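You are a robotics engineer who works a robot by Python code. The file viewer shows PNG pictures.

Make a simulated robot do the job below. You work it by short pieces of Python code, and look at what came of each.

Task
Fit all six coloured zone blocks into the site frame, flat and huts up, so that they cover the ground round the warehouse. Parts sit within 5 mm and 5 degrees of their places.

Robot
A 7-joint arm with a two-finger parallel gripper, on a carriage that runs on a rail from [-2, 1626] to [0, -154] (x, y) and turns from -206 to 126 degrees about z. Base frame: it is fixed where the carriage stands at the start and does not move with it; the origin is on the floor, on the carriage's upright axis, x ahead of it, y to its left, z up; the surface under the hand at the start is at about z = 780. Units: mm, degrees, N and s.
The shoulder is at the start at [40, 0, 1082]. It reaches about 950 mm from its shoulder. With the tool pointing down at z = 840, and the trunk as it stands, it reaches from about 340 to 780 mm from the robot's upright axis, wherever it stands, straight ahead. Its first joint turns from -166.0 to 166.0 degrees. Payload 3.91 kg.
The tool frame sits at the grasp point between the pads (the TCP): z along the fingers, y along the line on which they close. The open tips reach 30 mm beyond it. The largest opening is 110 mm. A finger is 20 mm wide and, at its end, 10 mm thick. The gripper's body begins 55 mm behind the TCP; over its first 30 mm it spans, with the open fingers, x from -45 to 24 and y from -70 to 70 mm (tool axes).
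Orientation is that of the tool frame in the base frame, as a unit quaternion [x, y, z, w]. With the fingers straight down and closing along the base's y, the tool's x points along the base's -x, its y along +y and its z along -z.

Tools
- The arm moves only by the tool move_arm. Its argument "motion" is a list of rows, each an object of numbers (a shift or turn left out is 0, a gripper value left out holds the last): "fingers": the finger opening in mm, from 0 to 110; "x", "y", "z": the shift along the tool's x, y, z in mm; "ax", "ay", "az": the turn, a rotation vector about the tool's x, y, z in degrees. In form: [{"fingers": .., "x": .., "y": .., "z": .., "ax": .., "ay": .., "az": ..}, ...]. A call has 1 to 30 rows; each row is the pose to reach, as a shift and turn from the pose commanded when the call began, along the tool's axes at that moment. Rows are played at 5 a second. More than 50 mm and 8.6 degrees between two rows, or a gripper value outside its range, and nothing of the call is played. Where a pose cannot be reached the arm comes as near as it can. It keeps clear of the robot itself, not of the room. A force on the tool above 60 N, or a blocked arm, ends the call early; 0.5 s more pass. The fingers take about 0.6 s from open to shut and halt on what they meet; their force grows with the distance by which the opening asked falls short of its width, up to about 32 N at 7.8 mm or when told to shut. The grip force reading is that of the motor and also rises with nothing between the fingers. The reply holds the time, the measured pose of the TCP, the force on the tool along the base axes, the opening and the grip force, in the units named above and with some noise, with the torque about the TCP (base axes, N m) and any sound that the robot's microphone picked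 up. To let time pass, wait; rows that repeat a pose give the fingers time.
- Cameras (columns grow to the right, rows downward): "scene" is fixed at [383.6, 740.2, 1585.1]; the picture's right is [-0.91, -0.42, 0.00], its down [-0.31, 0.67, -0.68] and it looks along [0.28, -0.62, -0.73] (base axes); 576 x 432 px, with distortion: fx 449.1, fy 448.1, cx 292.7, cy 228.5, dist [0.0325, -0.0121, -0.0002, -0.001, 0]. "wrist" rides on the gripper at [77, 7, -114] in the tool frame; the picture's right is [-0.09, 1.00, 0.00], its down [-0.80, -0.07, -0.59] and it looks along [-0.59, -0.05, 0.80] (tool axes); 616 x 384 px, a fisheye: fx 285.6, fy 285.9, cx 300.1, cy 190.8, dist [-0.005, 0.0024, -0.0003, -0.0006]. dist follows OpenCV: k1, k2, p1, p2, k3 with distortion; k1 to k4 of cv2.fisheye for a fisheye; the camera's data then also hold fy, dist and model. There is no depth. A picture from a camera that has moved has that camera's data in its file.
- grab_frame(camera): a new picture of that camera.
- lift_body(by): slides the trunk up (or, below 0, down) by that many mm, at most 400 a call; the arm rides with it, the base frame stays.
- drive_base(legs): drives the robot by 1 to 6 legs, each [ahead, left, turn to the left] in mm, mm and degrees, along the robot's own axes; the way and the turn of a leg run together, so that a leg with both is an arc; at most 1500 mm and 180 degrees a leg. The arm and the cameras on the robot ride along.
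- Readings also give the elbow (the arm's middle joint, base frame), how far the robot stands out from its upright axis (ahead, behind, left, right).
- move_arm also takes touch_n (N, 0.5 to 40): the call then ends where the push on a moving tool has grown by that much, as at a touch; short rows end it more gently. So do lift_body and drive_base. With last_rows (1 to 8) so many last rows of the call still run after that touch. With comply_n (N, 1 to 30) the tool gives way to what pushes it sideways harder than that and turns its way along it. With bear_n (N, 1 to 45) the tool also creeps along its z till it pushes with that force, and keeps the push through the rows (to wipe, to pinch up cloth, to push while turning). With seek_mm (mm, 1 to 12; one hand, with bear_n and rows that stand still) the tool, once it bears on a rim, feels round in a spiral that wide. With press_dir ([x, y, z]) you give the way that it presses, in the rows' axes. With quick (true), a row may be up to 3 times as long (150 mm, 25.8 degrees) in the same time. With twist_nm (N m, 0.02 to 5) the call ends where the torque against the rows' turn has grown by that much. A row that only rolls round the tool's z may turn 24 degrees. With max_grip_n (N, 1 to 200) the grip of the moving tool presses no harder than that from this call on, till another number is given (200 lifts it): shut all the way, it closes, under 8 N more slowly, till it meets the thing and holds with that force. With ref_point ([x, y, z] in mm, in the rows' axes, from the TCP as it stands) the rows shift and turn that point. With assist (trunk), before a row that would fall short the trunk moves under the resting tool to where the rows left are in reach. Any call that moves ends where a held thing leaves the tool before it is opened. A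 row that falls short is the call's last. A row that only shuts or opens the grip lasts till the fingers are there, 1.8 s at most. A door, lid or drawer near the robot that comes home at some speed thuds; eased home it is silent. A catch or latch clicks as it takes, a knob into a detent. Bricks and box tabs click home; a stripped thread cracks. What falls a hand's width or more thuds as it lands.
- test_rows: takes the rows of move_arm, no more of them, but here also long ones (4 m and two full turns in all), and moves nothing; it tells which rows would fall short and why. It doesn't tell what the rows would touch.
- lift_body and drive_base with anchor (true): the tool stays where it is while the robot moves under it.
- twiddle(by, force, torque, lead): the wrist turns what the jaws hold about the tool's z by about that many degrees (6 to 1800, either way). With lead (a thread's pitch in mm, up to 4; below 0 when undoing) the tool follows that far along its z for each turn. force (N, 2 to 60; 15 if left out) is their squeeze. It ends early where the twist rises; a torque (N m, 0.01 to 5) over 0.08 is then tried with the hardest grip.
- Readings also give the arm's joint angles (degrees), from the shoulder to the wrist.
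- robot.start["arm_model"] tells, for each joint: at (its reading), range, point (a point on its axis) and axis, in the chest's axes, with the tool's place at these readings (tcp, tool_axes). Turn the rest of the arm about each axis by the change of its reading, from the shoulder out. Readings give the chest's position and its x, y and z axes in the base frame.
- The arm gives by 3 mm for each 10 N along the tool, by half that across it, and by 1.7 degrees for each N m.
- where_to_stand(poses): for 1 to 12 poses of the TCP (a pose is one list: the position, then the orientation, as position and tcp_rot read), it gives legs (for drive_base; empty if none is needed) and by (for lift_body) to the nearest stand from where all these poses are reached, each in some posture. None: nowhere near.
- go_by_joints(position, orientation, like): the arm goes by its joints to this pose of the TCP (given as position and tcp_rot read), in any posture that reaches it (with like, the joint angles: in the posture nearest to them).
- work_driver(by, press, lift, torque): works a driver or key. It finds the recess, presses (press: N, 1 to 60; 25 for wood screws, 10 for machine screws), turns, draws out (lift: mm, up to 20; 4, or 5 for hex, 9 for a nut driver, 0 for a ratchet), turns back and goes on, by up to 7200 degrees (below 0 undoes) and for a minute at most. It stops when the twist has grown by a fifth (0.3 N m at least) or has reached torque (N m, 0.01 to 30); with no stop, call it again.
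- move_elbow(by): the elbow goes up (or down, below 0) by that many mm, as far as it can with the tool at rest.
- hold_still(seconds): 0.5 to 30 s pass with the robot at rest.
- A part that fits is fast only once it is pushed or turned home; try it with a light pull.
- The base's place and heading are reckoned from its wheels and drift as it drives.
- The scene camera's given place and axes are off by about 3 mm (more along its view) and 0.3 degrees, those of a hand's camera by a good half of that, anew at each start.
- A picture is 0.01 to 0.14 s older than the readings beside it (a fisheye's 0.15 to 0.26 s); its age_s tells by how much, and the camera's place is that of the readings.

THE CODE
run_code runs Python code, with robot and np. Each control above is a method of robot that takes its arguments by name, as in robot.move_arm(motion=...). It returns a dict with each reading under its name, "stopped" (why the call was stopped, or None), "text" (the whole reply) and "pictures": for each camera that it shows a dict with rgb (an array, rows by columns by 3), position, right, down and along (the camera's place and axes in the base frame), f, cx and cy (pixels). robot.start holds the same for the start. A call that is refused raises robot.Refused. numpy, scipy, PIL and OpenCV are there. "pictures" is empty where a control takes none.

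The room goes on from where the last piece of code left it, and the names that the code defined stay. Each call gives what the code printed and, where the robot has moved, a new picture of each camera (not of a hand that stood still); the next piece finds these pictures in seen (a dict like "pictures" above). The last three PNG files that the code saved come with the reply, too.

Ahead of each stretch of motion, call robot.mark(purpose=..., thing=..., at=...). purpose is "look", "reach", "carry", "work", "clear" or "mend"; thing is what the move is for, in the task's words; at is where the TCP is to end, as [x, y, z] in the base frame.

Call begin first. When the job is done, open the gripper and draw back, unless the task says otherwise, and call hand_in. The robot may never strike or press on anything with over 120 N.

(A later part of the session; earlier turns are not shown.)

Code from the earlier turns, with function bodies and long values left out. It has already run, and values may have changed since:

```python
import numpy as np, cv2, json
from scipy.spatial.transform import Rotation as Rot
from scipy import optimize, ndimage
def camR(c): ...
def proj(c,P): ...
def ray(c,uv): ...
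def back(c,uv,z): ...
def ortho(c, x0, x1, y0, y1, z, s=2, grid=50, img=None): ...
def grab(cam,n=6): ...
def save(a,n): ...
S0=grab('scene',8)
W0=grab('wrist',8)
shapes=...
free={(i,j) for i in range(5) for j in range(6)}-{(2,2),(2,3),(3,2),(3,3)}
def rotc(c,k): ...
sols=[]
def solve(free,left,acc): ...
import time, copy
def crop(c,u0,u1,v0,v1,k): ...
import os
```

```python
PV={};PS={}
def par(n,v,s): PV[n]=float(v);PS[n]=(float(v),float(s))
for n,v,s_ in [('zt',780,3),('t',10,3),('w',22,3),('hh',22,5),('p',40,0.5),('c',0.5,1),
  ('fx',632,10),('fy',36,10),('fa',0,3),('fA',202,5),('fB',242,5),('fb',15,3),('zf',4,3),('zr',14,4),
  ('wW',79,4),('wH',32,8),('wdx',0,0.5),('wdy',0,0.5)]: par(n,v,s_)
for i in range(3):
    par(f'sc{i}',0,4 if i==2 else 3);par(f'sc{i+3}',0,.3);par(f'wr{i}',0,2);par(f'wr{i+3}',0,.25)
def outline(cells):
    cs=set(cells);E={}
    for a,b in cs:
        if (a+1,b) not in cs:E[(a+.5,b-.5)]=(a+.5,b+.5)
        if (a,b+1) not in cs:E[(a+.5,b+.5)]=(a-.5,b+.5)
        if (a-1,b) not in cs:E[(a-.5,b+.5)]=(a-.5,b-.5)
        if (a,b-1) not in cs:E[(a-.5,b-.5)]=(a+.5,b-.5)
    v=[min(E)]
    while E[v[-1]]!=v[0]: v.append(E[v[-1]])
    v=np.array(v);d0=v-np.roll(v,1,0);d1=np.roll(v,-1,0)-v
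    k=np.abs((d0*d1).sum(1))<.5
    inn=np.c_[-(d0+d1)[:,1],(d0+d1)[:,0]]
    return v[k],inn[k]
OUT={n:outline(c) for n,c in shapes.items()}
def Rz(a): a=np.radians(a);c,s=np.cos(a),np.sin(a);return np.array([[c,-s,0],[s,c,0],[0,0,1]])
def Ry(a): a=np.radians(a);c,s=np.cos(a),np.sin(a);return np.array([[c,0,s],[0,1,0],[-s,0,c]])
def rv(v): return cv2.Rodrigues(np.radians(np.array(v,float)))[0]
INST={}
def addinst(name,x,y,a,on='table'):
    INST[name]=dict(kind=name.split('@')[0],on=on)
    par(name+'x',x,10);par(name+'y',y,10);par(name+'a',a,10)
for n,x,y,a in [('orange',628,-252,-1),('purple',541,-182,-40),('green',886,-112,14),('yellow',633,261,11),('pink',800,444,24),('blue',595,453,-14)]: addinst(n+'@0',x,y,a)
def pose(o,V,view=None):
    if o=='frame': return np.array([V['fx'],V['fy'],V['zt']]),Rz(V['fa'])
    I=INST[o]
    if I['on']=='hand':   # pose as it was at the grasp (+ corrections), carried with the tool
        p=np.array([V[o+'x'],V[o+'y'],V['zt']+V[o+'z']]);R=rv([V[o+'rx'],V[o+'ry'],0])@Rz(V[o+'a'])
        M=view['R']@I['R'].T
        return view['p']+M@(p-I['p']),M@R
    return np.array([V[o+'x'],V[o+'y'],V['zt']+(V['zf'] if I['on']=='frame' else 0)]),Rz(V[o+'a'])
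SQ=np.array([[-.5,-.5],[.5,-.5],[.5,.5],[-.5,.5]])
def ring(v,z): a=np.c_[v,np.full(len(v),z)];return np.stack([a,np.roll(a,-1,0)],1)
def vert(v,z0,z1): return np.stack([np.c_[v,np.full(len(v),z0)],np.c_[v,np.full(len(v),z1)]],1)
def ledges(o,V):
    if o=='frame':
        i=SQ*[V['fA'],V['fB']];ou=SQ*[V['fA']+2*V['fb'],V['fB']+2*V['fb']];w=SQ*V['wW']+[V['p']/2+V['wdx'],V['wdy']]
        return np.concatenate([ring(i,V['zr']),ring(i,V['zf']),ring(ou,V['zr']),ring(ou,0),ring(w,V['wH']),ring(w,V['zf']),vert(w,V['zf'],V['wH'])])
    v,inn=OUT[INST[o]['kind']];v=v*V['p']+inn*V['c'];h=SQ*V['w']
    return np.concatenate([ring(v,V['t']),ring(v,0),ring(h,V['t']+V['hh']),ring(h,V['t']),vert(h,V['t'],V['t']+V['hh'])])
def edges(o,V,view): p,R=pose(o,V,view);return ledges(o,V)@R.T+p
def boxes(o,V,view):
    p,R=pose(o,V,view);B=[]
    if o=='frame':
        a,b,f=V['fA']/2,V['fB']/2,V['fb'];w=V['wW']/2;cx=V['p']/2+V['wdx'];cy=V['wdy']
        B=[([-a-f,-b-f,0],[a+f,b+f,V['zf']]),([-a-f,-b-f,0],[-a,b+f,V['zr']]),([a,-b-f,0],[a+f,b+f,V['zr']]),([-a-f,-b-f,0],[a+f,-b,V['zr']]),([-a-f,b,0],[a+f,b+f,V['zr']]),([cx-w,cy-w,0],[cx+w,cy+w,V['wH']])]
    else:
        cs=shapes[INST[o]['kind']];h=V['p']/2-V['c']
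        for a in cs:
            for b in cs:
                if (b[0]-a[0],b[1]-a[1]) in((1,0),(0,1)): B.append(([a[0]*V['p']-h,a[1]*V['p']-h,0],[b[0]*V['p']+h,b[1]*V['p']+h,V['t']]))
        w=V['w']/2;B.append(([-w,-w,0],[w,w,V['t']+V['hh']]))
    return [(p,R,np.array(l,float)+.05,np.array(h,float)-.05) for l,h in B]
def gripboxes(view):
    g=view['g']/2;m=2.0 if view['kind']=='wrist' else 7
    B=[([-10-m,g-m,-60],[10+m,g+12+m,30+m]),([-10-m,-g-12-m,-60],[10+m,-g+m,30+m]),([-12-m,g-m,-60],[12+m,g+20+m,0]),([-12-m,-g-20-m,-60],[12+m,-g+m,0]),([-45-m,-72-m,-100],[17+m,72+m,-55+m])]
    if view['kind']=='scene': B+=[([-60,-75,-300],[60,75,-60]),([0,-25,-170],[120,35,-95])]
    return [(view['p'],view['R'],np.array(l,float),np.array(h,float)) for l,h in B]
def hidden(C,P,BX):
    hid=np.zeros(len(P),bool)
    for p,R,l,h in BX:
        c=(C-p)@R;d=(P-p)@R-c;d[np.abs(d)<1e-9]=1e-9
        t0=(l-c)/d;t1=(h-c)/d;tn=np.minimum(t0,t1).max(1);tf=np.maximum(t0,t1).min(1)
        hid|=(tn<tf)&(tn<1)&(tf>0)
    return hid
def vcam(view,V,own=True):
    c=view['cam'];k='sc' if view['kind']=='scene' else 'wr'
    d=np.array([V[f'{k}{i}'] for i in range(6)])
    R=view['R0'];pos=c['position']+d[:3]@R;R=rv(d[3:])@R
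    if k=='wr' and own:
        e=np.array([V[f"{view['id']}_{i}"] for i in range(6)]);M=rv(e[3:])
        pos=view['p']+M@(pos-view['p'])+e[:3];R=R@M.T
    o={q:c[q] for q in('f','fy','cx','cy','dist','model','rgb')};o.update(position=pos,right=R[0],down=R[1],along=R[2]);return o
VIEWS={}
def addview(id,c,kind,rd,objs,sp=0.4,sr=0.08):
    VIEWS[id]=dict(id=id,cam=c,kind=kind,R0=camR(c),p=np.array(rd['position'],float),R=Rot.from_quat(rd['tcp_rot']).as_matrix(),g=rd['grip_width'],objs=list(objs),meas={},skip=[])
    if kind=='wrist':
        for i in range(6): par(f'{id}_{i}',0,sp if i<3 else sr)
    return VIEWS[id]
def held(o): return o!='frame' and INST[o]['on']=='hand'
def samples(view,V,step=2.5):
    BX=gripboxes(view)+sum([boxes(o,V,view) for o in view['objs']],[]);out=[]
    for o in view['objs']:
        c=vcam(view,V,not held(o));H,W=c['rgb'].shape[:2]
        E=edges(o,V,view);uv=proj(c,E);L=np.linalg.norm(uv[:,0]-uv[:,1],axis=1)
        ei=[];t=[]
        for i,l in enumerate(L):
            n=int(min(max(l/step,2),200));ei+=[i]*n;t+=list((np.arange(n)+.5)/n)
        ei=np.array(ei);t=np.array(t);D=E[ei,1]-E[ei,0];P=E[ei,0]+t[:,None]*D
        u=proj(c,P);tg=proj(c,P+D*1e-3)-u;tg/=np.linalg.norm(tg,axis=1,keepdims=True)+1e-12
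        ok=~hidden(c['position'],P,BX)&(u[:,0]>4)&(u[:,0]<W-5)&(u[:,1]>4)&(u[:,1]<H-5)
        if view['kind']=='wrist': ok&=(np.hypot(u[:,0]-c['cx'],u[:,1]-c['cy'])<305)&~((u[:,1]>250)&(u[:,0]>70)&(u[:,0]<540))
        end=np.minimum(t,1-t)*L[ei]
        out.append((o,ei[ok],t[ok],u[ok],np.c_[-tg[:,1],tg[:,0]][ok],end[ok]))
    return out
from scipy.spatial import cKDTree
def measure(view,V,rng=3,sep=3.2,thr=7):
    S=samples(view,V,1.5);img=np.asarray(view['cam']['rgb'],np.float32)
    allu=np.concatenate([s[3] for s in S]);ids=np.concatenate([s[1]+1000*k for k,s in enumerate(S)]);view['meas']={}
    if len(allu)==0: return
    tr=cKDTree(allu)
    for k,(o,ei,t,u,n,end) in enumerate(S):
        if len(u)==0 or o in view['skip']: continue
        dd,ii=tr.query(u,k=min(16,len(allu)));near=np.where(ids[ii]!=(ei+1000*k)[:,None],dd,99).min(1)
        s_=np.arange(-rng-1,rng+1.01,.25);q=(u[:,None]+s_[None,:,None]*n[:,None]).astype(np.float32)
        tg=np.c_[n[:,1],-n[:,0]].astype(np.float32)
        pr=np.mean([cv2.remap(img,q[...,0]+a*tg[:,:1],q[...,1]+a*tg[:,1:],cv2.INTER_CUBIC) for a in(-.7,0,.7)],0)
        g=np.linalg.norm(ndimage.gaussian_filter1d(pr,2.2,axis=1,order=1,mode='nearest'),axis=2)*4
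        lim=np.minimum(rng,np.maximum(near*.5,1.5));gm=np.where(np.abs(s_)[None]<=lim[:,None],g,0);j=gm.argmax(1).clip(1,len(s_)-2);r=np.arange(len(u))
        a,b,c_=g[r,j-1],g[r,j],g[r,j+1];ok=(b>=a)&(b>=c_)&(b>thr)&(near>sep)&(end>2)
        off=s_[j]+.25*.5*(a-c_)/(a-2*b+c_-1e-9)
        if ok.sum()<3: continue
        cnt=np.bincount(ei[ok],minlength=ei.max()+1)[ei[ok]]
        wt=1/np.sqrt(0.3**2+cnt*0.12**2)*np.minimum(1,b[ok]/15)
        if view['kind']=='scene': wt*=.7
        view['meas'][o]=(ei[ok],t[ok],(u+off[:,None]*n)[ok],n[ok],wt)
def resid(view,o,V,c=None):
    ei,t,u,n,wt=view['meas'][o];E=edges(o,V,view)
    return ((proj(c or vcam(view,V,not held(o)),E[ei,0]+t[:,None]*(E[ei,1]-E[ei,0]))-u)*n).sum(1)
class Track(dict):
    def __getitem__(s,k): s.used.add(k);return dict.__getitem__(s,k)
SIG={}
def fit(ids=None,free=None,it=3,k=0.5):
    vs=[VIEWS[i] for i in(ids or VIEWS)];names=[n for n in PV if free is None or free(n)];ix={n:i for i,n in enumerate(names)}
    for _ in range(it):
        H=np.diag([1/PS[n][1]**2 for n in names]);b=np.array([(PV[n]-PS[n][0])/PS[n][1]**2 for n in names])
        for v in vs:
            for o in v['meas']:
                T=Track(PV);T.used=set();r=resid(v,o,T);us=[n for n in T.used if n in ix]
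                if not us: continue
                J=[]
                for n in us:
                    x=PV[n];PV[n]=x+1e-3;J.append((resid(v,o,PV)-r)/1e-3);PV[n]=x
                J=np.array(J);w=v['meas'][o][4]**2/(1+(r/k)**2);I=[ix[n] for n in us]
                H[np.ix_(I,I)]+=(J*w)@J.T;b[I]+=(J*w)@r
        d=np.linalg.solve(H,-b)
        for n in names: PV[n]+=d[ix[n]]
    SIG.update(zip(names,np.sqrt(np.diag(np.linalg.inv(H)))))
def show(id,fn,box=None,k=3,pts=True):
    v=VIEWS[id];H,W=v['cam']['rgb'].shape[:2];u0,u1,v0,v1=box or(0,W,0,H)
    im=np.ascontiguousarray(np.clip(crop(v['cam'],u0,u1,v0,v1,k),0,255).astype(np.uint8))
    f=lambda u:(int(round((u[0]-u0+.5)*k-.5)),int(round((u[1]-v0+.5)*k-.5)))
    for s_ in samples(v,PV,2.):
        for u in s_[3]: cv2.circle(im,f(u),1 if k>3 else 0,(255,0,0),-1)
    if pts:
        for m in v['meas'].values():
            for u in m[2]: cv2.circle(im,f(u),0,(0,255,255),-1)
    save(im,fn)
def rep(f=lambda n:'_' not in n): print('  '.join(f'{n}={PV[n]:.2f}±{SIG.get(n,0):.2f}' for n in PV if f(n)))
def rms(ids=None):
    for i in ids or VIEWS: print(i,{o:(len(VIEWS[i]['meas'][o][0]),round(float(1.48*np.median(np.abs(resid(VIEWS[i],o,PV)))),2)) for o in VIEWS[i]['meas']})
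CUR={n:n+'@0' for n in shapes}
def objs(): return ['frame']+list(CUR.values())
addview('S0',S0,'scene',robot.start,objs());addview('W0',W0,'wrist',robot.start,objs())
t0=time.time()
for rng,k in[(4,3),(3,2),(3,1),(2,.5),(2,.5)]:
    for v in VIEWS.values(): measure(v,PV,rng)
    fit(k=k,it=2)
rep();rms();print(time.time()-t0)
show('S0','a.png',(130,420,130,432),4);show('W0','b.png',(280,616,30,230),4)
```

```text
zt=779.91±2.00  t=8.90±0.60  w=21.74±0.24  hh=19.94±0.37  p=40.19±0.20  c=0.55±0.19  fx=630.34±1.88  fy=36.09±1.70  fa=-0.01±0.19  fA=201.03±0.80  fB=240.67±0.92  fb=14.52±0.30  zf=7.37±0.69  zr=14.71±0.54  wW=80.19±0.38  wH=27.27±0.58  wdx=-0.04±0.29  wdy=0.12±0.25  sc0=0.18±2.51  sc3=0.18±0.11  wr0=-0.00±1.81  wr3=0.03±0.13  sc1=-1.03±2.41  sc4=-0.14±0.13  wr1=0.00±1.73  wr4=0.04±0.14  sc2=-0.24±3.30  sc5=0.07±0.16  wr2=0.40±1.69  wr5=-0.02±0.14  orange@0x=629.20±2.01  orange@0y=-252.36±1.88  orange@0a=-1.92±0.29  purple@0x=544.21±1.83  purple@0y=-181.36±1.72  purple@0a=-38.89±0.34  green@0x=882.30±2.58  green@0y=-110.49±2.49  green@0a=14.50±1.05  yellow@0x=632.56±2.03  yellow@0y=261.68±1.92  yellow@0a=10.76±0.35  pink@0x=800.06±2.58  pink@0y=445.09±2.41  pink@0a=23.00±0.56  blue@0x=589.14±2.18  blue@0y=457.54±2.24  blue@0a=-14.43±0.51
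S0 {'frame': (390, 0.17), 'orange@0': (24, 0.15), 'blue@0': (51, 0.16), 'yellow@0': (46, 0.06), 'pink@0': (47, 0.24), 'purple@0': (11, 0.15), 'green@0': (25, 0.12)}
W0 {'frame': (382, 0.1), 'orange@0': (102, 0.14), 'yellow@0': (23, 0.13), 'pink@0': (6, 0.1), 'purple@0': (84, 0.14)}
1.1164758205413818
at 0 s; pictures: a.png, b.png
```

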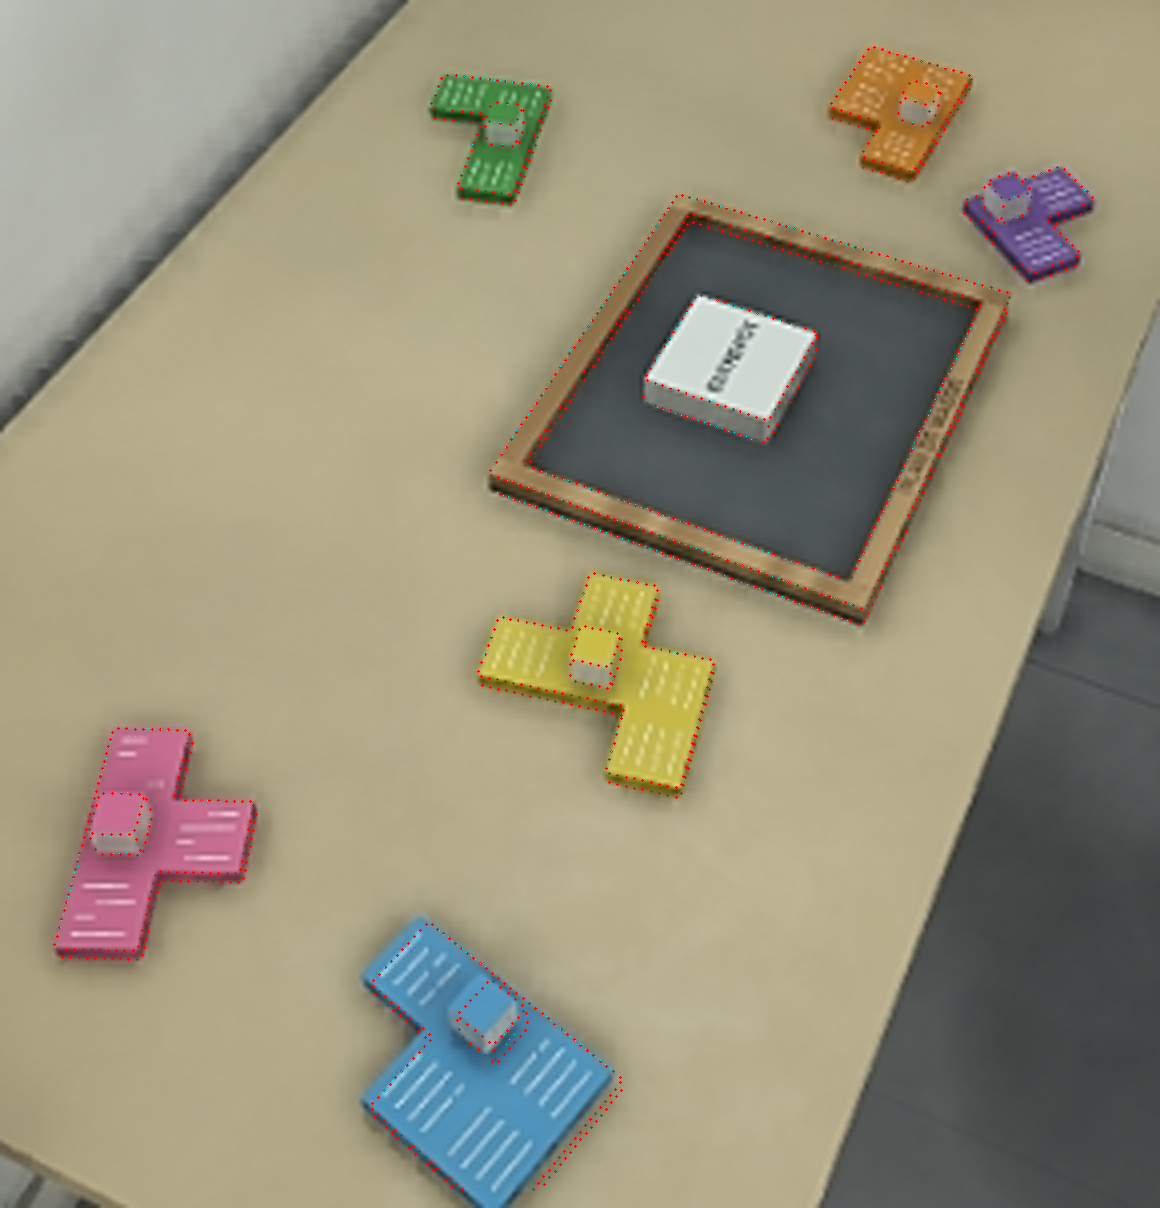

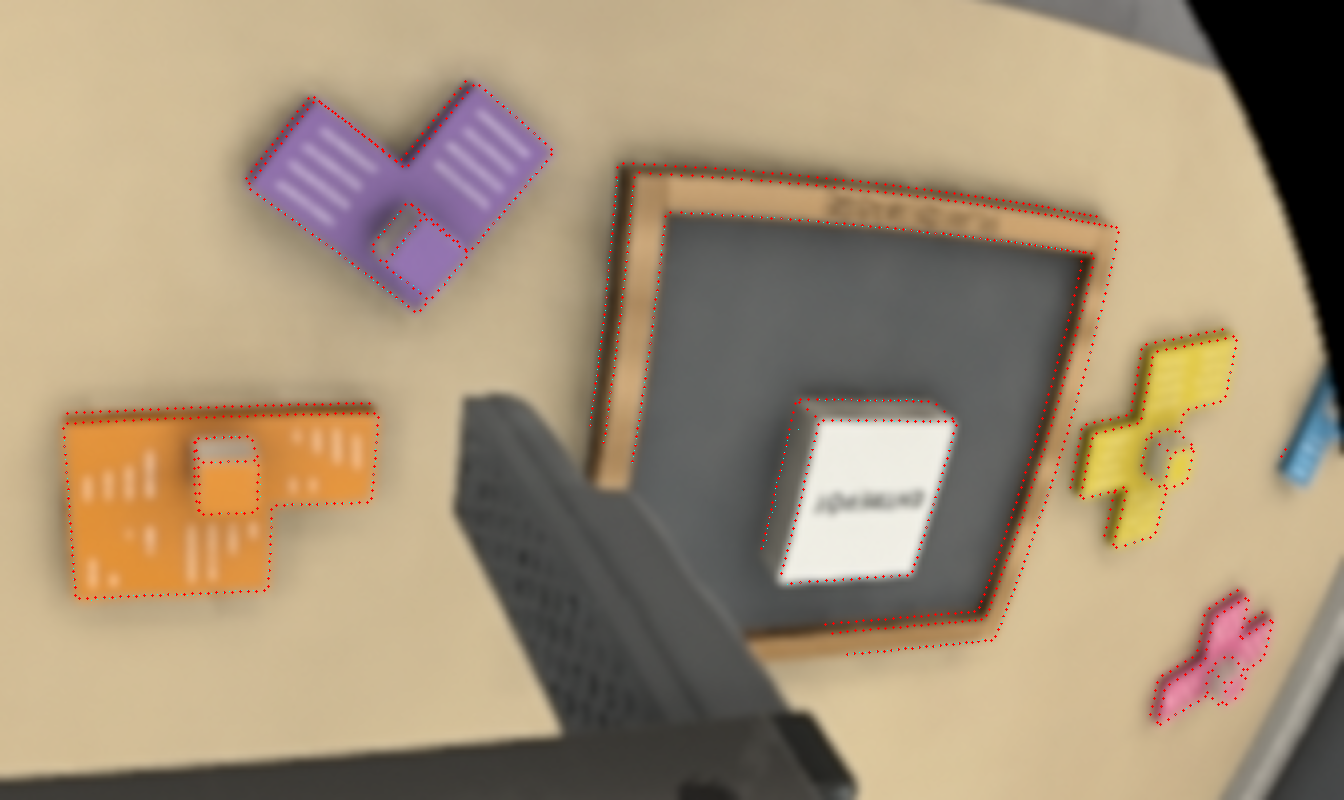

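```python
PV['blue@0x']=594.5;PV['blue@0y']=455.5
for rng,k in[(2,1),(2,.5),(2,.5)]:
    for v in VIEWS.values(): measure(v,PV,rng)
    fit(k=k,it=2)
rep(lambda n:'@' in n)
RD=dict(robot.start)
D0=np.diag([-1.,1,-1])
def TR(psi,th=0): return Rz(psi)@Ry(-th)@D0
def cur(): return np.array(RD['position'],float),Rot.from_quat(RD['tcp_rot']).as_matrix()
def q(R): return [float(x) for x in Rot.from_matrix(R).as_quat()]
def rows_of(poses,fing=None,base=None):
    p0,R0=base or cur();rows=[]
    for i,(p,R) in enumerate(poses):
        d=R0.T@(np.asarray(p)-p0);a=Rot.from_matrix(R0.T@R).as_rotvec(degrees=True)
        r=dict(zip(('x','y','z','ax','ay','az'),[round(float(v),3) for v in(*d,*a)]))
        if fing is not None: r['fingers']=float(fing[i] if np.ndim(fing) else fing)
        rows.append(r)
    return rows
def plan(pts,R1=None,turn=None,rot=(0,1),rad=35,vmax=42,wmax=8.2,base=None):
    # rounded polyline; the turn (about base z, plus what is left) runs over the share rot of the way
    p0,R0=base or cur();R1=R0 if R1 is None else R1
    P=[p0]+[np.array(p,float) for p in pts];C=[P[0]]
    for a,b,c in zip(P,P[1:],P[2:]):
        la,lc=np.linalg.norm(a-b),np.linalg.norm(c-b);A=b+(a-b)*min(rad/la,.5);B=b+(c-b)*min(rad/lc,.5)
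        C+=[(1-t)**2*A+2*t*(1-t)*b+t*t*B for t in np.linspace(0,1,12)]
    C=np.array(C+[P[-1]]);s=np.r_[0,np.cumsum(np.linalg.norm(np.diff(C,axis=0),axis=1)+1e-9)]
    u=np.linspace(0,1,600);f=np.clip((u-rot[0])/(rot[1]-rot[0]),0,1)
    dy=np.degrees(np.arctan2(R1[1,1],R1[0,1])-np.arctan2(R0[1,1],R0[0,1]));t_=turn or 0;dy=(dy-t_+180)%360-180+t_
    rest=Rot.from_matrix((Rz(dy)@R0).T@R1).as_rotvec(degrees=True);ang=np.hypot(dy,np.linalg.norm(rest))
    d=np.minimum(u,1-u)*s[-1];vl=np.minimum(vmax,np.sqrt(25+2*14*d))
    cost=np.r_[0,np.cumsum(np.maximum(np.diff(u)*s[-1]/vl[1:],np.diff(f)*ang/wmax))];n=max(1,int(np.ceil(cost[-1])))
    out=[]
    for ui in np.interp(np.arange(1,n+1)/n*cost[-1],cost,u):
        fi=np.interp(ui,u,f);out.append((np.array([np.interp(ui*s[-1],s,C[:,k]) for k in range(3)]),Rz(dy*fi)@R0@rv(rest*fi)))
    return out
LOG=[]
def upd(r):
    global RD
    RD={k:v for k,v in r.items() if k!='pictures'};LOG.append(RD);p,R=cur()
    print('t',r['time_s'],'stop',r['stopped'],'p',r['position'],'psi %.2f'%(np.degrees(np.arctan2(-R[0,1],R[1,1]))),'z',R[:,2].round(4),'F',r['contact_force'],'T',r['wrist_torque'],'g',r['grip_width'],r['grasp_force'],'J',r['joint angles'],'chest',r['chest position'])
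    if r['stopped']: print(r['text'])
    return r
def go(poses,fing=None,**kw):
    assert len(poses)<=30,len(poses)
    return upd(robot.move_arm(motion=rows_of(poses,fing),**kw))
def L(v): return [round(float(x),1) for x in v]
for nm,p,R in [('green',[864,-115,820],TR(14.5,40)),('green35',[866,-115,820],TR(14.5,35)),('green30',[868,-115,820],TR(14.5,30)),('blue',[594,455,821],TR(-104)),('bluehi',[594,455,890],TR(-104)),('pink',[792,441,821],TR(-157,-20)),('orange',[710,96,826],TR(-90))]:
    print(nm,robot.where_to_stand(poses=[p+q(R)])['text'])
ps=plan([[629,-252.4,875]],TR(88.1));print(len(ps),robot.test_rows(motion=rows_of(ps,50))['text'])
```

```text
orange@0x=629.05±2.01  orange@0y=-252.30±1.88  orange@0a=-1.91±0.29  purple@0x=544.05±1.83  purple@0y=-181.32±1.72  purple@0a=-38.89±0.34  green@0x=882.07±2.57  green@0y=-110.32±2.48  green@0a=14.50±1.05  yellow@0x=632.30±2.02  yellow@0y=261.74±1.92  yellow@0a=10.77±0.35  pink@0x=799.72±2.57  pink@0y=445.18±2.41  pink@0a=23.02±0.56  blue@0x=594.74±2.17  blue@0y=456.11±2.24  blue@0a=-14.17±0.46
green legs: [[0.1, -73.6, 0.0]]
by: -100.0
green35 legs: None
by: None
green30 legs: None
by: None
blue legs: [[-0.3, 226.4, 0.0]]
by: 0.0
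bluehi legs: [[-0.3, 226.4, 0.0]]
by: 0.0
pink legs: [[-0.4, 301.4, 0.0]]
by: 0.0
orange legs: []
by: 0.0
12 every row is in reach
at 0 s; pictures: scene, wrist
```

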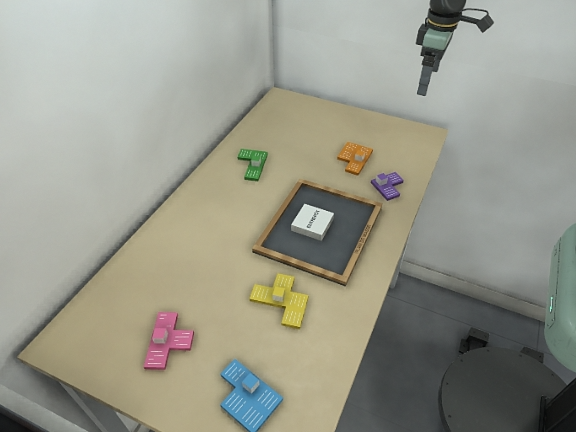

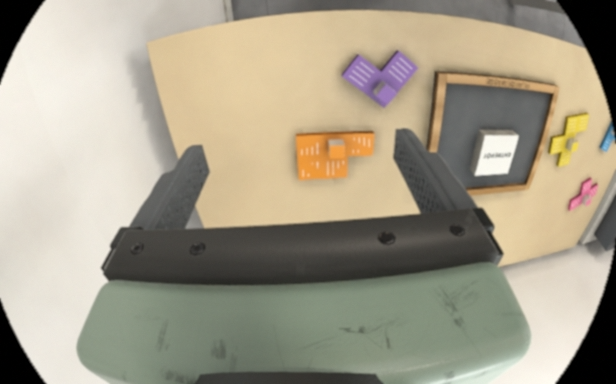

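```python
def tcp_for(x,y,ztop,psi,th,gap=3.0):
    R=TR(psi,th);a=np.radians(abs(th));h=gap+30*np.cos(a)+10*np.sin(a)   # TCP height over the plate
    hc=11.0;d=(h-hc)/np.cos(a)
    return np.array([x,y,ztop+hc])-R[:,2]*d,R
for nm,x,y,psi,ths in [('green',882,-110,14.5,(30,35,40,45)),('blue',594.7,456,-104,(0,)),('blue',594.7,456,-14,(0,)),('pink',799.7,445,23,(40,45))]:
    for th in ths:
        p,R=tcp_for(x,y,788,psi,th)
        print(nm,th,L(p),robot.test_rows(motion=rows_of([(p+[0,0,45],R),(p,R)],50))['text'])
```

```text
green 30 [869.2, -113.3, 822.0] would fall short: row 2 (row 2: the arm is stretched; short by 23.0 mm and 0.0 degrees; the last pose is in reach with the trunk moved by -50.0 mm; with assist the robot looks for a place from which the rows are in reach)
green 35 [866.9, -113.9, 821.3] every row is in reach
green 40 [864.6, -114.5, 820.4] every row is in reach
green 45 [862.4, -115.1, 819.3] every row is in reach
blue 0 [594.7, 456.0, 821.0] every row is in reach
blue 0 [594.7, 456.0, 821.0] every row is in reach
pink 40 [783.2, 438.0, 820.4] every row is in reach
pink 45 [781.0, 437.1, 819.3] every row is in reach
at 0 s; pictures: scene, wrist
```

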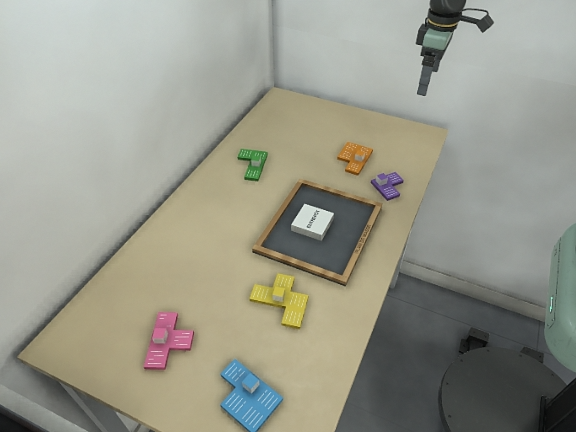

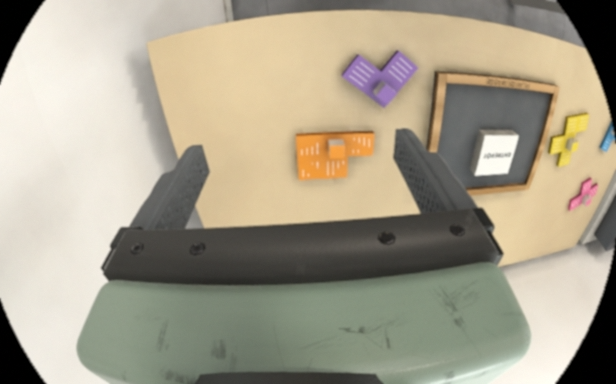

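```python
robot.mark(purpose='reach',thing='orange zone block',at=[629,-252.3,821])
go(plan([[629,-252.3,870]],TR(88.1)),50)
def look(id,n=4,rngs=((6,3),(4,1.5),(2.5,.5),(2,.5)),**kw):
    time.sleep(.35);c=grab('wrist',n);v=addview(id,c,'wrist',RD,objs(),**kw)
    print('cam in tool',((c['position']-v['p'])@v['R']).round(2),(v['R0']@v['R'])[2].round(4))
    for rng,k in rngs:
        measure(v,PV,rng);fit(k=k,it=1)
    rms([id]);return v
look('W1');rep();show('W1','a.png',k=2)
```

```text
t 2.9 stop None p [629.0, -253.0, 871.0] psi 88.38 z [ 0.0028 -0.     -1.    ] F [0.3, -0.5, -0.6] T [0.0, 0.04, 0.0] g 50.2 0.2 J [31.2, 56.1, 13.7, 72.9, -14.1, 52.7, -103.2] chest [0.2, 0.8, 1082.3]
cam in tool [  77.44    7.39 -113.72] [-0.5946 -0.0511  0.8024]
W1 {'orange@0': (281, 0.19), 'purple@0': (104, 0.15), 'green@0': (37, 0.1)}
zt=780.81±1.70  t=8.76±0.19  w=21.80±0.13  hh=19.82±0.23  p=40.10±0.13  c=0.58±0.09  fx=629.97±0.81  fy=37.05±0.83  fa=0.13±0.18  fA=200.98±0.67  fB=240.56±0.81  fb=14.55±0.28  zf=7.15±0.54  zr=14.47±0.36  wW=80.18±0.35  wH=26.97±0.38  wdx=-0.06±0.28  wdy=0.13±0.25  sc0=0.66±2.39  sc3=0.23±0.10  wr0=0.80±0.64  wr3=0.13±0.10  sc1=-1.49±2.18  sc4=-0.11±0.11  wr1=-0.72±1.15  wr4=-0.01±0.11  sc2=-0.98±2.97  sc5=0.17±0.14  wr2=0.69±1.33  wr5=-0.15±0.13  orange@0x=629.41±0.52  orange@0y=-250.91±0.57  orange@0a=-1.53±0.18  purple@0x=544.05±0.47  purple@0y=-180.50±0.50  purple@0a=-38.70±0.26  green@0x=881.88±1.15  green@0y=-108.43±1.33  green@0a=14.50±0.75  yellow@0x=631.85±1.24  yellow@0y=262.51±1.32  yellow@0a=10.93±0.34  pink@0x=798.96±1.85  pink@0y=446.32±1.87  pink@0a=23.23±0.56  blue@0x=594.07±1.62  blue@0y=456.71±1.73  blue@0a=-14.05±0.45
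at 3 s; pictures: scene, wrist, a.png
```

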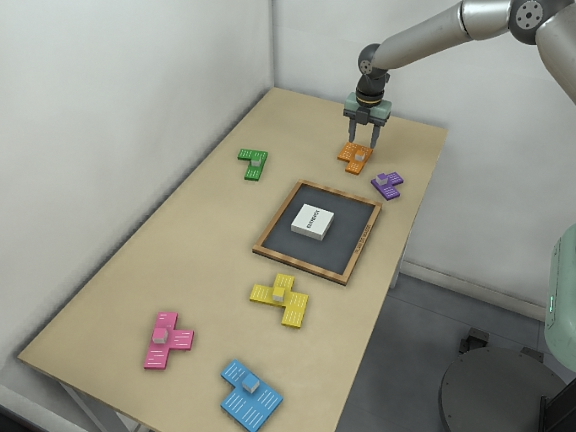

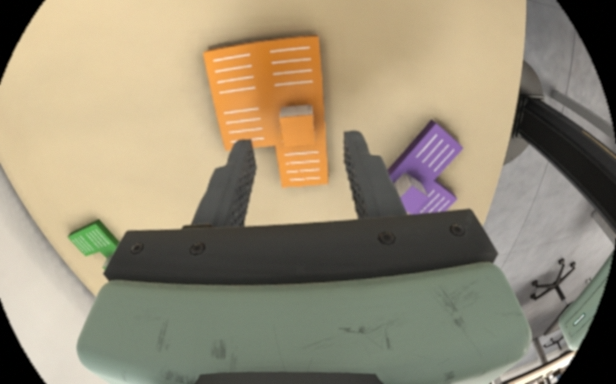

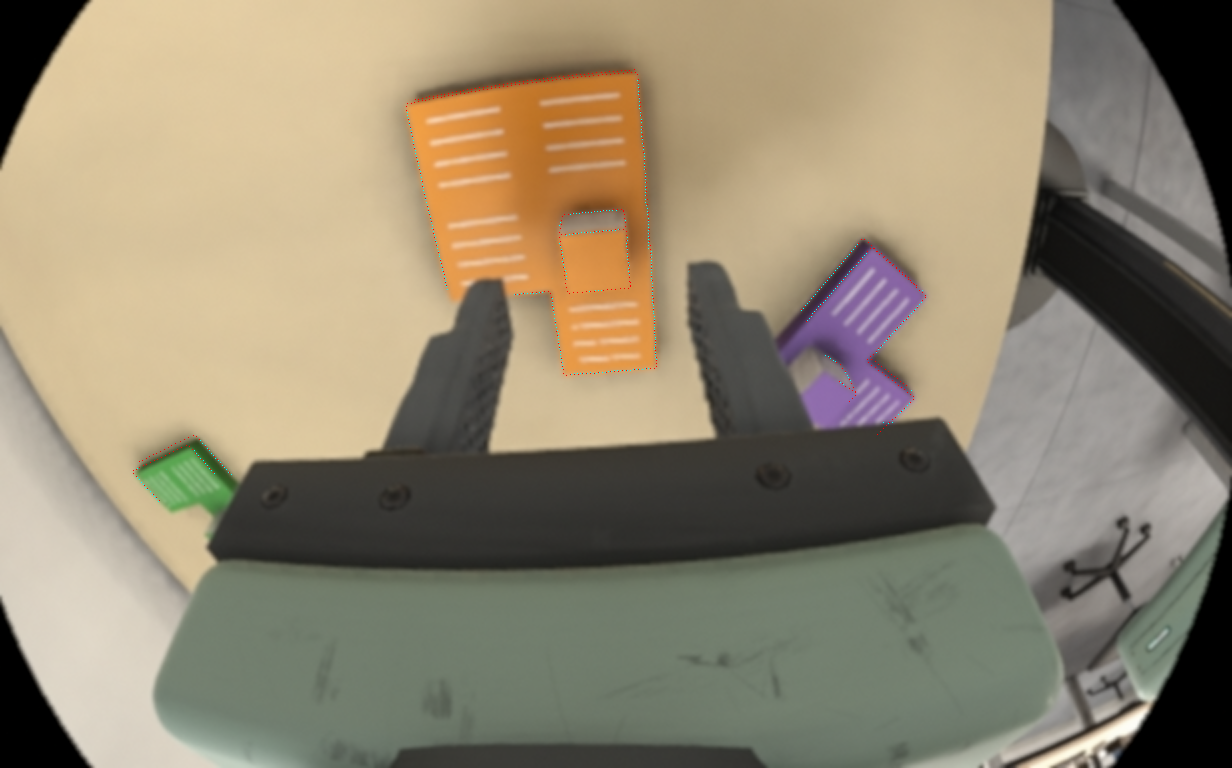

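```python
print({k:v for k,v in seen['wrist'].items() if k!='rgb'})
print({k:v for k,v in VIEWS['W1']['cam'].items() if k not in('rgb','reads')})
print(RD['text'])
AM=robot.start['arm_model']
def fk(j,chest):
    p=np.array(AM['tcp'],float);R=np.array(AM['tool_axes'],float).T
    for i in range(6,-1,-1):
        a=np.array(AM['axis'][i]);M=rv(a/np.linalg.norm(a)*(j[i]-AM['at'][i]));o=np.array(AM['point'][i]);p=o+M@(p-o);R=M@R
    return p+chest,R
for id,rd in(('W0',robot.start),('W1',RD)):
    p,R=fk(rd['joint angles'],rd['chest position']);v=VIEWS[id]
    print(p.round(2),((v['cam']['position']-p)@R).round(2),(v['R0']@R).round(4).tolist())
    print((v['R0']@v['R']).round(4).tolist())
print((VIEWS['W1']['R0']@TR(88.1)).round(4).tolist(),(VIEWS['W1']['cam']['position']-[629,-252.3,870])@TR(88.1))
def drawfing(id,fn,box,k):
    v=VIEWS[id];c=vcam(v,PV,False);im=np.ascontiguousarray(np.clip(crop(v['cam'],*box,k),0,255).astype(np.uint8))
    for sg in(1,-1):
        for x in(10,-10):
            for y in(0,10):
                for z in(30,20,10,0):
                    u=proj(c,v['p']+v['R']@[x,sg*(v['g']/2+y),z]);cv2.circle(im,(int((u[0]-box[0]+.5)*k),int((u[1]-box[2]+.5)*k)),2,(255,0,0),-1)
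    save(im,fn)
drawfing('W1','a.png',(190,420,90,240),5)
```

```text
{'position': array([ 619.1, -330.2,  984.7]), 'right': array([-0.9933,  0.1157, -0.0014]), 'down': array([0.0919, 0.797 , 0.597 ]), 'along': array([ 0.0702,  0.5929, -0.8022]), 'f': 285.6, 'cx': 300.1, 'cy': 190.8, 'fy': 285.9, 'dist': array([-0.005 ,  0.0024, -0.0003, -0.0006]), 'model': 'fisheye', 'age_s': 0.188}
{'position': array([ 619.1, -330.2,  984.7]), 'right': array([-0.9933,  0.1157, -0.0014]), 'down': array([0.0919, 0.797 , 0.597 ]), 'along': array([ 0.0702,  0.5929, -0.8022]), 'f': 285.6, 'cx': 300.1, 'cy': 190.8, 'fy': 285.9, 'dist': array([-0.005 ,  0.0024, -0.0003, -0.0006]), 'model': 'fisheye', 'age_s': 0.188, 'spread': array([0., 0., 0.])}
time_s: 2.9
position: [629.0, -253.0, 871.0]
tcp_rot: [-0.697, 0.717, -0.001, 0.001]
contact_force: [0.3, -0.5, -0.6]
wrist_torque: [0.0, 0.04, 0.0]
grip_width: 50.2
grasp_force: 0.2
joint angles: [31.2, 56.1, 13.7, 72.9, -14.1, 52.7, -103.2]
elbow: [332.8, -164.2, 1265.4]
joints allow a turn about the tool's z of: [310.0, -90.0]
trunk travel left (down, up): [-527.0, 63.0]
robot x, y, heading: [0.6, -0.4, -0.2]
stands out: [685.0, 209.0, 1836.0, 365.0]
chest position: [0.2, 0.8, 1082.3]
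chest axes: [[1.0, 0.0, 0.0], [0.0, 1.0, 0.0], [0.0, 0.0, 1.0]]
[ 503.17 -294.09 1060.97] [  78.3     6.88 -115.25] [[-0.0882, 0.9961, 0.0014], [-0.8015, -0.0702, -0.5939], [-0.5915, -0.0536, 0.8046]]
[[-0.0883, 0.9961, 0.0014], [-0.8006, -0.0702, -0.5951], [-0.5927, -0.0537, 0.8036]]
[ 628.12 -251.87  869.49] [  78.18    6.87 -115.46] [[-0.0882, 0.9961, 0.0019], [-0.8011, -0.0698, -0.5945], [-0.592, -0.0539, 0.8041]]
[[-0.0875, 0.9962, -0.0014], [-0.7993, -0.0711, -0.5968], [-0.5946, -0.0511, 0.8024]]
[[-0.0827, 0.9966, 0.0014], [-0.7996, -0.0655, -0.597], [-0.5949, -0.0505, 0.8022]] [  78.18540809    7.31176874 -114.7       ]
at 3 s; pictures: a.png
```

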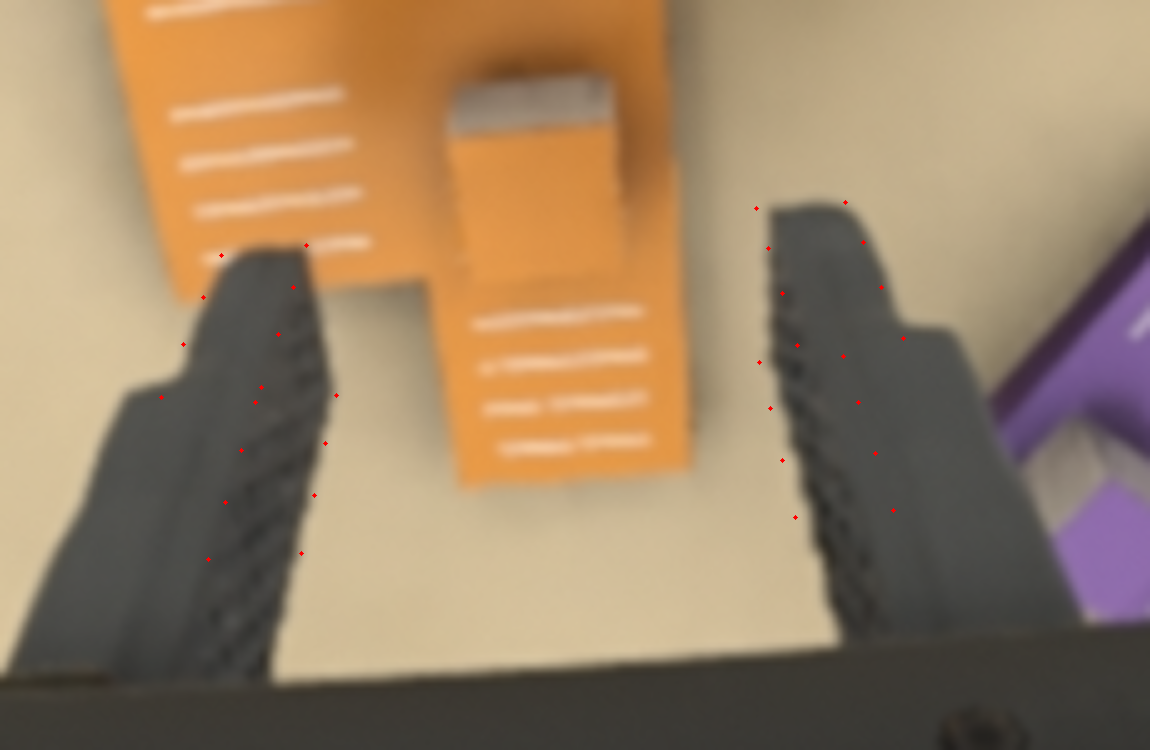

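```python
MP=np.array([77.3,7.0,-114.3])
u_,_,vt_=np.linalg.svd(np.array([[-0.0882,0.9961,0.0007],[-0.8004,-0.0705,-0.5953],[-0.5929,-0.0531,0.8035]]));MR=u_@vt_
def toolpose(c): R=camR(c).T@MR;return np.array(c['position'])-R@MP,R
for v in VIEWS.values():
    if v['kind']=='wrist': v['p'],v['R']=toolpose(v['cam'])
TP=(VIEWS['W1']['p'],VIEWS['W1']['R'])
def cur(): return TP[0].copy(),TP[1].copy()
def yawof(R): return np.degrees(np.arctan2(-R[0,1],R[1,1]))
def upd(r):
    global RD,TP
    RD={k:v for k,v in r.items() if k!='pictures'}
    c=r['pictures'].get('wrist') or robot.grab_frame(camera='wrist')['pictures']['wrist']
    TP=toolpose(c);RD['TP']=TP;LOG.append(RD);p,R=TP
    print('t',r['time_s'],'stop',r['stopped'],'p',p.round(2),r['position'],'psi %.2f'%yawof(R),'z',R[:,2].round(4),'F',r['contact_force'],'T',r['wrist_torque'],'g',r['grip_width'],r['grasp_force'],'J',r['joint angles'],'chest',r['chest position'])
    if r['stopped'] or 'sound' in r['text']: print(r['text'])
    return r
def look(id,n=3,rngs=((6,3),(4,1.5),(2.5,.5),(2,.5)),**kw):
    global TP
    c=grab('wrist',n);v=addview(id,c,'wrist',RD,objs(),**kw);TP=toolpose(c);v['p'],v['R']=TP
    for rng,k in rngs:
        measure(v,PV,rng);fit(k=k,it=1)
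    rms([id]);print('  tool',TP[0].round(2),'view corr',[round(PV[f'{id}_{i}'],2) for i in range(6)]);return v
tg=[PV['orange@0x'],PV['orange@0y'],822.5]
ps=plan([tg],TR(PV['orange@0a']+90))
go(ps,np.linspace(50,40,len(ps)))
look('W2');rep(lambda n:'_' not in n and('@' not in n or 'orange' in n));show('W2','a.png',(150,450,0,250),4)
```

```text
t 4.1 stop None p [ 628.45 -251.05  821.92] [629.0, -251.7, 822.1] psi 88.29 z [-0.0047 -0.0018 -1.    ] F [0.7, -0.6, 0.2] T [-0.03, 0.0, 0.01] g 40.3 0.1 J [30.4, 60.7, 12.9, 72.0, -14.9, 49.1, -102.3] chest [0.2, 0.8, 1082.3]
W2 {'orange@0': (332, 0.35), 'purple@0': (129, 0.32), 'green@0': (47, 0.1)}
  tool [ 628.45 -251.05  821.92] view corr [np.float64(0.49), np.float64(0.07), np.float64(1.08), np.float64(-0.06), np.float64(-0.04), np.float64(0.0)]
zt=779.12±1.65  t=8.95±0.13  w=22.32±0.09  hh=20.32±0.19  p=40.34±0.11  c=0.63±0.07  fx=629.81±0.78  fy=37.77±0.77  fa=0.08±0.18  fA=201.47±0.64  fB=241.24±0.78  fb=14.55±0.28  zf=7.37±0.53  zr=14.77±0.34  wW=80.38±0.34  wH=27.31±0.36  wdx=-0.06±0.28  wdy=0.13±0.25  sc0=0.22±2.37  sc3=0.23±0.10  wr0=0.63±0.59  wr3=-0.05±0.08  sc1=-0.06±2.13  sc4=-0.11±0.11  wr1=-0.27±1.11  wr4=0.04±0.11  sc2=-3.55±2.81  sc5=0.16±0.14  wr2=0.09±1.30  wr5=-0.14±0.12  orange@0x=629.18±0.47  orange@0y=-251.12±0.52  orange@0a=-1.73±0.17
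at 4 s; pictures: scene, wrist, a.png
```

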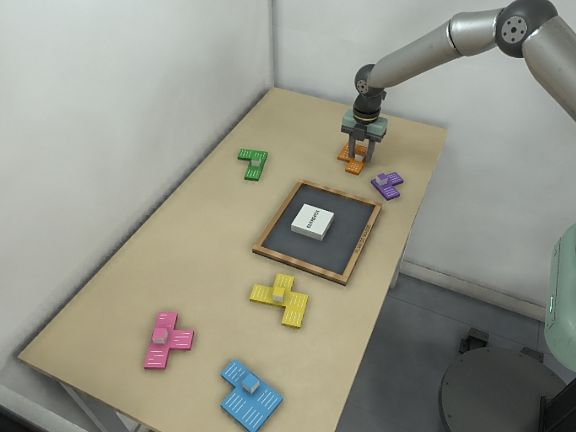

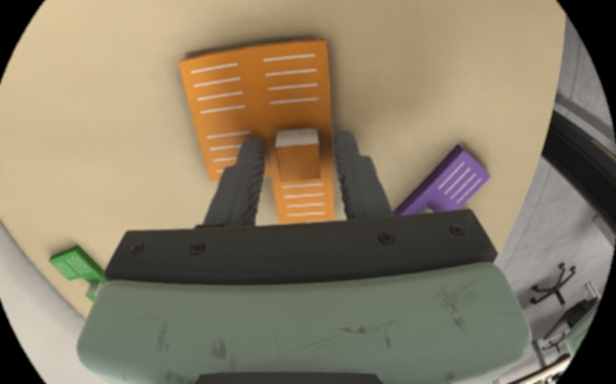

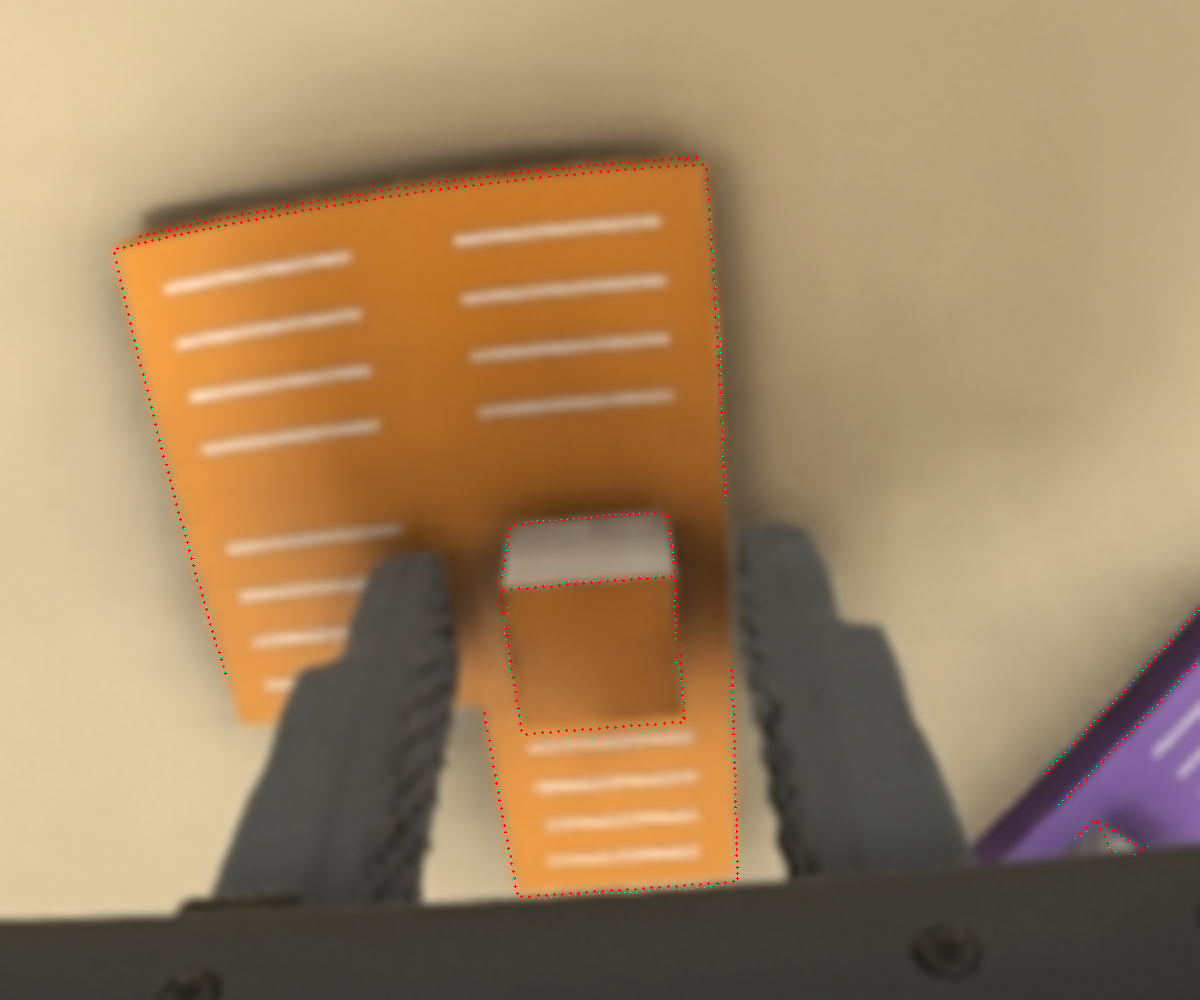

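```python
upd(robot.move_arm(motion=[{'fingers':0}]))
# let the fit also correct the lens data, and allow for noise in each view's pose
for k in('wr','sc'):
    par(k+'f',0,.5);par(k+'cx',0,1);par(k+'cy',0,1);par(k+'k',0,.5);par(k+'as',0,.1)
_vcam=vcam
def vcam(view,V,own=True):
    o=_vcam(view,V,own);k='sc' if view['kind']=='scene' else 'wr'
    o['f']*=1+V[k+'f']/100;o['fy']*=1+(V[k+'f']+V[k+'as'])/100;o['cx']+=V[k+'cx'];o['cy']+=V[k+'cy'];d=np.array(o['dist'],float);d[0]+=V[k+'k']/100;o['dist']=d;return o
for n in PS:
    if '_' in n: PS[n]=(0,.8 if int(n[-1])<3 else .15)
addview.__defaults__=(.8,.15)
def take(n):
    o=CUR[n];h=n+'@h'+str(len(INST));addinst(h,PV[o+'x'],PV[o+'y'],PV[o+'a'],'hand');INST[h]['p'],INST[h]['R']=cur()
    par(h+'z',PV['zf'] if INST[o]['on']=='frame' else 0,1);par(h+'rx',0,.5);par(h+'ry',0,.5);CUR[n]=h;return h
h=take('orange');look('W3');rep(lambda n:'@' not in n or 'orange' in n);rms();show('W3','a.png',(150,450,0,250),4)
```

```text
t 4.7 stop None p [ 628.39 -251.2   822.09] [629.0, -251.8, 822.3] psi 88.28 z [-0.0046 -0.0022 -1.    ] F [-0.1, -0.2, 0.2] T [-0.06, 0.01, -0.03] g 20.8 32.4 J [30.4, 60.6, 12.8, 72.1, -15.0, 49.1, -102.3] chest [0.2, 0.8, 1082.2]
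W3 {'orange@h6': (205, 0.13), 'purple@0': (166, 0.22), 'green@0': (46, 0.08)}
  tool [ 628.39 -251.2   822.09] view corr [np.float64(0.26), np.float64(-0.04), np.float64(-0.14), np.float64(0.05), np.float64(-0.03), np.float64(-0.02)]
zt=779.29±1.70  t=8.95±0.11  w=22.24±0.10  hh=20.00±0.18  p=40.29±0.14  c=0.63±0.06  fx=629.99±0.94  fy=37.30±1.12  fa=0.10±0.18  fA=201.34±0.78  fB=240.86±0.94  fb=14.54±0.29  zf=7.38±0.55  zr=14.72±0.35  wW=80.29±0.38  wH=27.28±0.39  wdx=-0.08±0.28  wdy=0.14±0.25  sc0=0.47±2.47  sc3=0.22±0.15  wr0=0.43±0.86  wr3=-0.01±0.16  sc1=-0.79±2.29  sc4=-0.08±0.15  wr1=-0.39±1.25  wr4=0.00±0.17  sc2=-1.23±3.48  sc5=0.16±0.14  wr2=-0.13±1.43  wr5=-0.16±0.14  orange@0x=629.34±0.77  orange@0y=-251.15±0.80  orange@0a=-1.77±0.18  W0_0=0.08±0.76  W0_1=0.04±0.76  W0_2=-0.19±0.67  W0_3=0.01±0.11  W0_4=-0.06±0.12  W0_5=0.25±0.09  W1_0=-0.66±0.47  W1_1=-0.22±0.47  W1_2=-1.13±0.41  W1_3=0.02±0.11  W1_4=0.10±0.08  W1_5=-0.26±0.08  W2_0=0.37±0.47  W2_1=0.12±0.47  W2_2=1.25±0.43  W2_3=-0.16±0.11  W2_4=-0.07±0.08  W2_5=-0.02±0.08  wrf=0.21±0.29  wrcx=0.32±0.78  wrcy=-0.06±0.68  wrk=-0.04±0.19  wras=-0.03±0.09  scf=-0.08±0.37  sccx=-0.21±0.92  sccy=-0.17±0.92  sck=-0.09±0.49  scas=0.02±0.10  orange@h6x=629.00±0.76  orange@h6y=-250.99±0.81  orange@h6a=-1.98±0.22  orange@h6z=-0.30±0.48  orange@h6rx=-0.40±0.15  orange@h6ry=-0.17±0.27  W3_0=0.26±0.50  W3_1=-0.04±0.48  W3_2=-0.14±0.48  W3_3=0.05±0.14  W3_4=-0.03±0.09  W3_5=-0.02±0.09
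S0 {'frame': (390, 0.16), 'orange@0': (24, 0.15), 'blue@0': (56, 0.07), 'yellow@0': (46, 0.07), 'pink@0': (47, 0.27), 'purple@0': (11, 0.2), 'green@0': (25, 0.13)}
W0 {'frame': (384, 0.11), 'orange@0': (102, 0.17), 'yellow@0': (23, 0.1), 'pink@0': (6, 0.09), 'purple@0': (84, 0.13)}
W1 {'orange@0': (281, 0.27), 'purple@0': (104, 0.15), 'green@0': (37, 0.18)}
W2 {'orange@0': (332, 0.25), 'purple@0': (129, 0.31), 'green@0': (47, 0.1)}
W3 {'orange@h6': (205, 0.13), 'purple@0': (166, 0.22), 'green@0': (46, 0.08)}
at 5 s; pictures: scene, wrist, a.png
```

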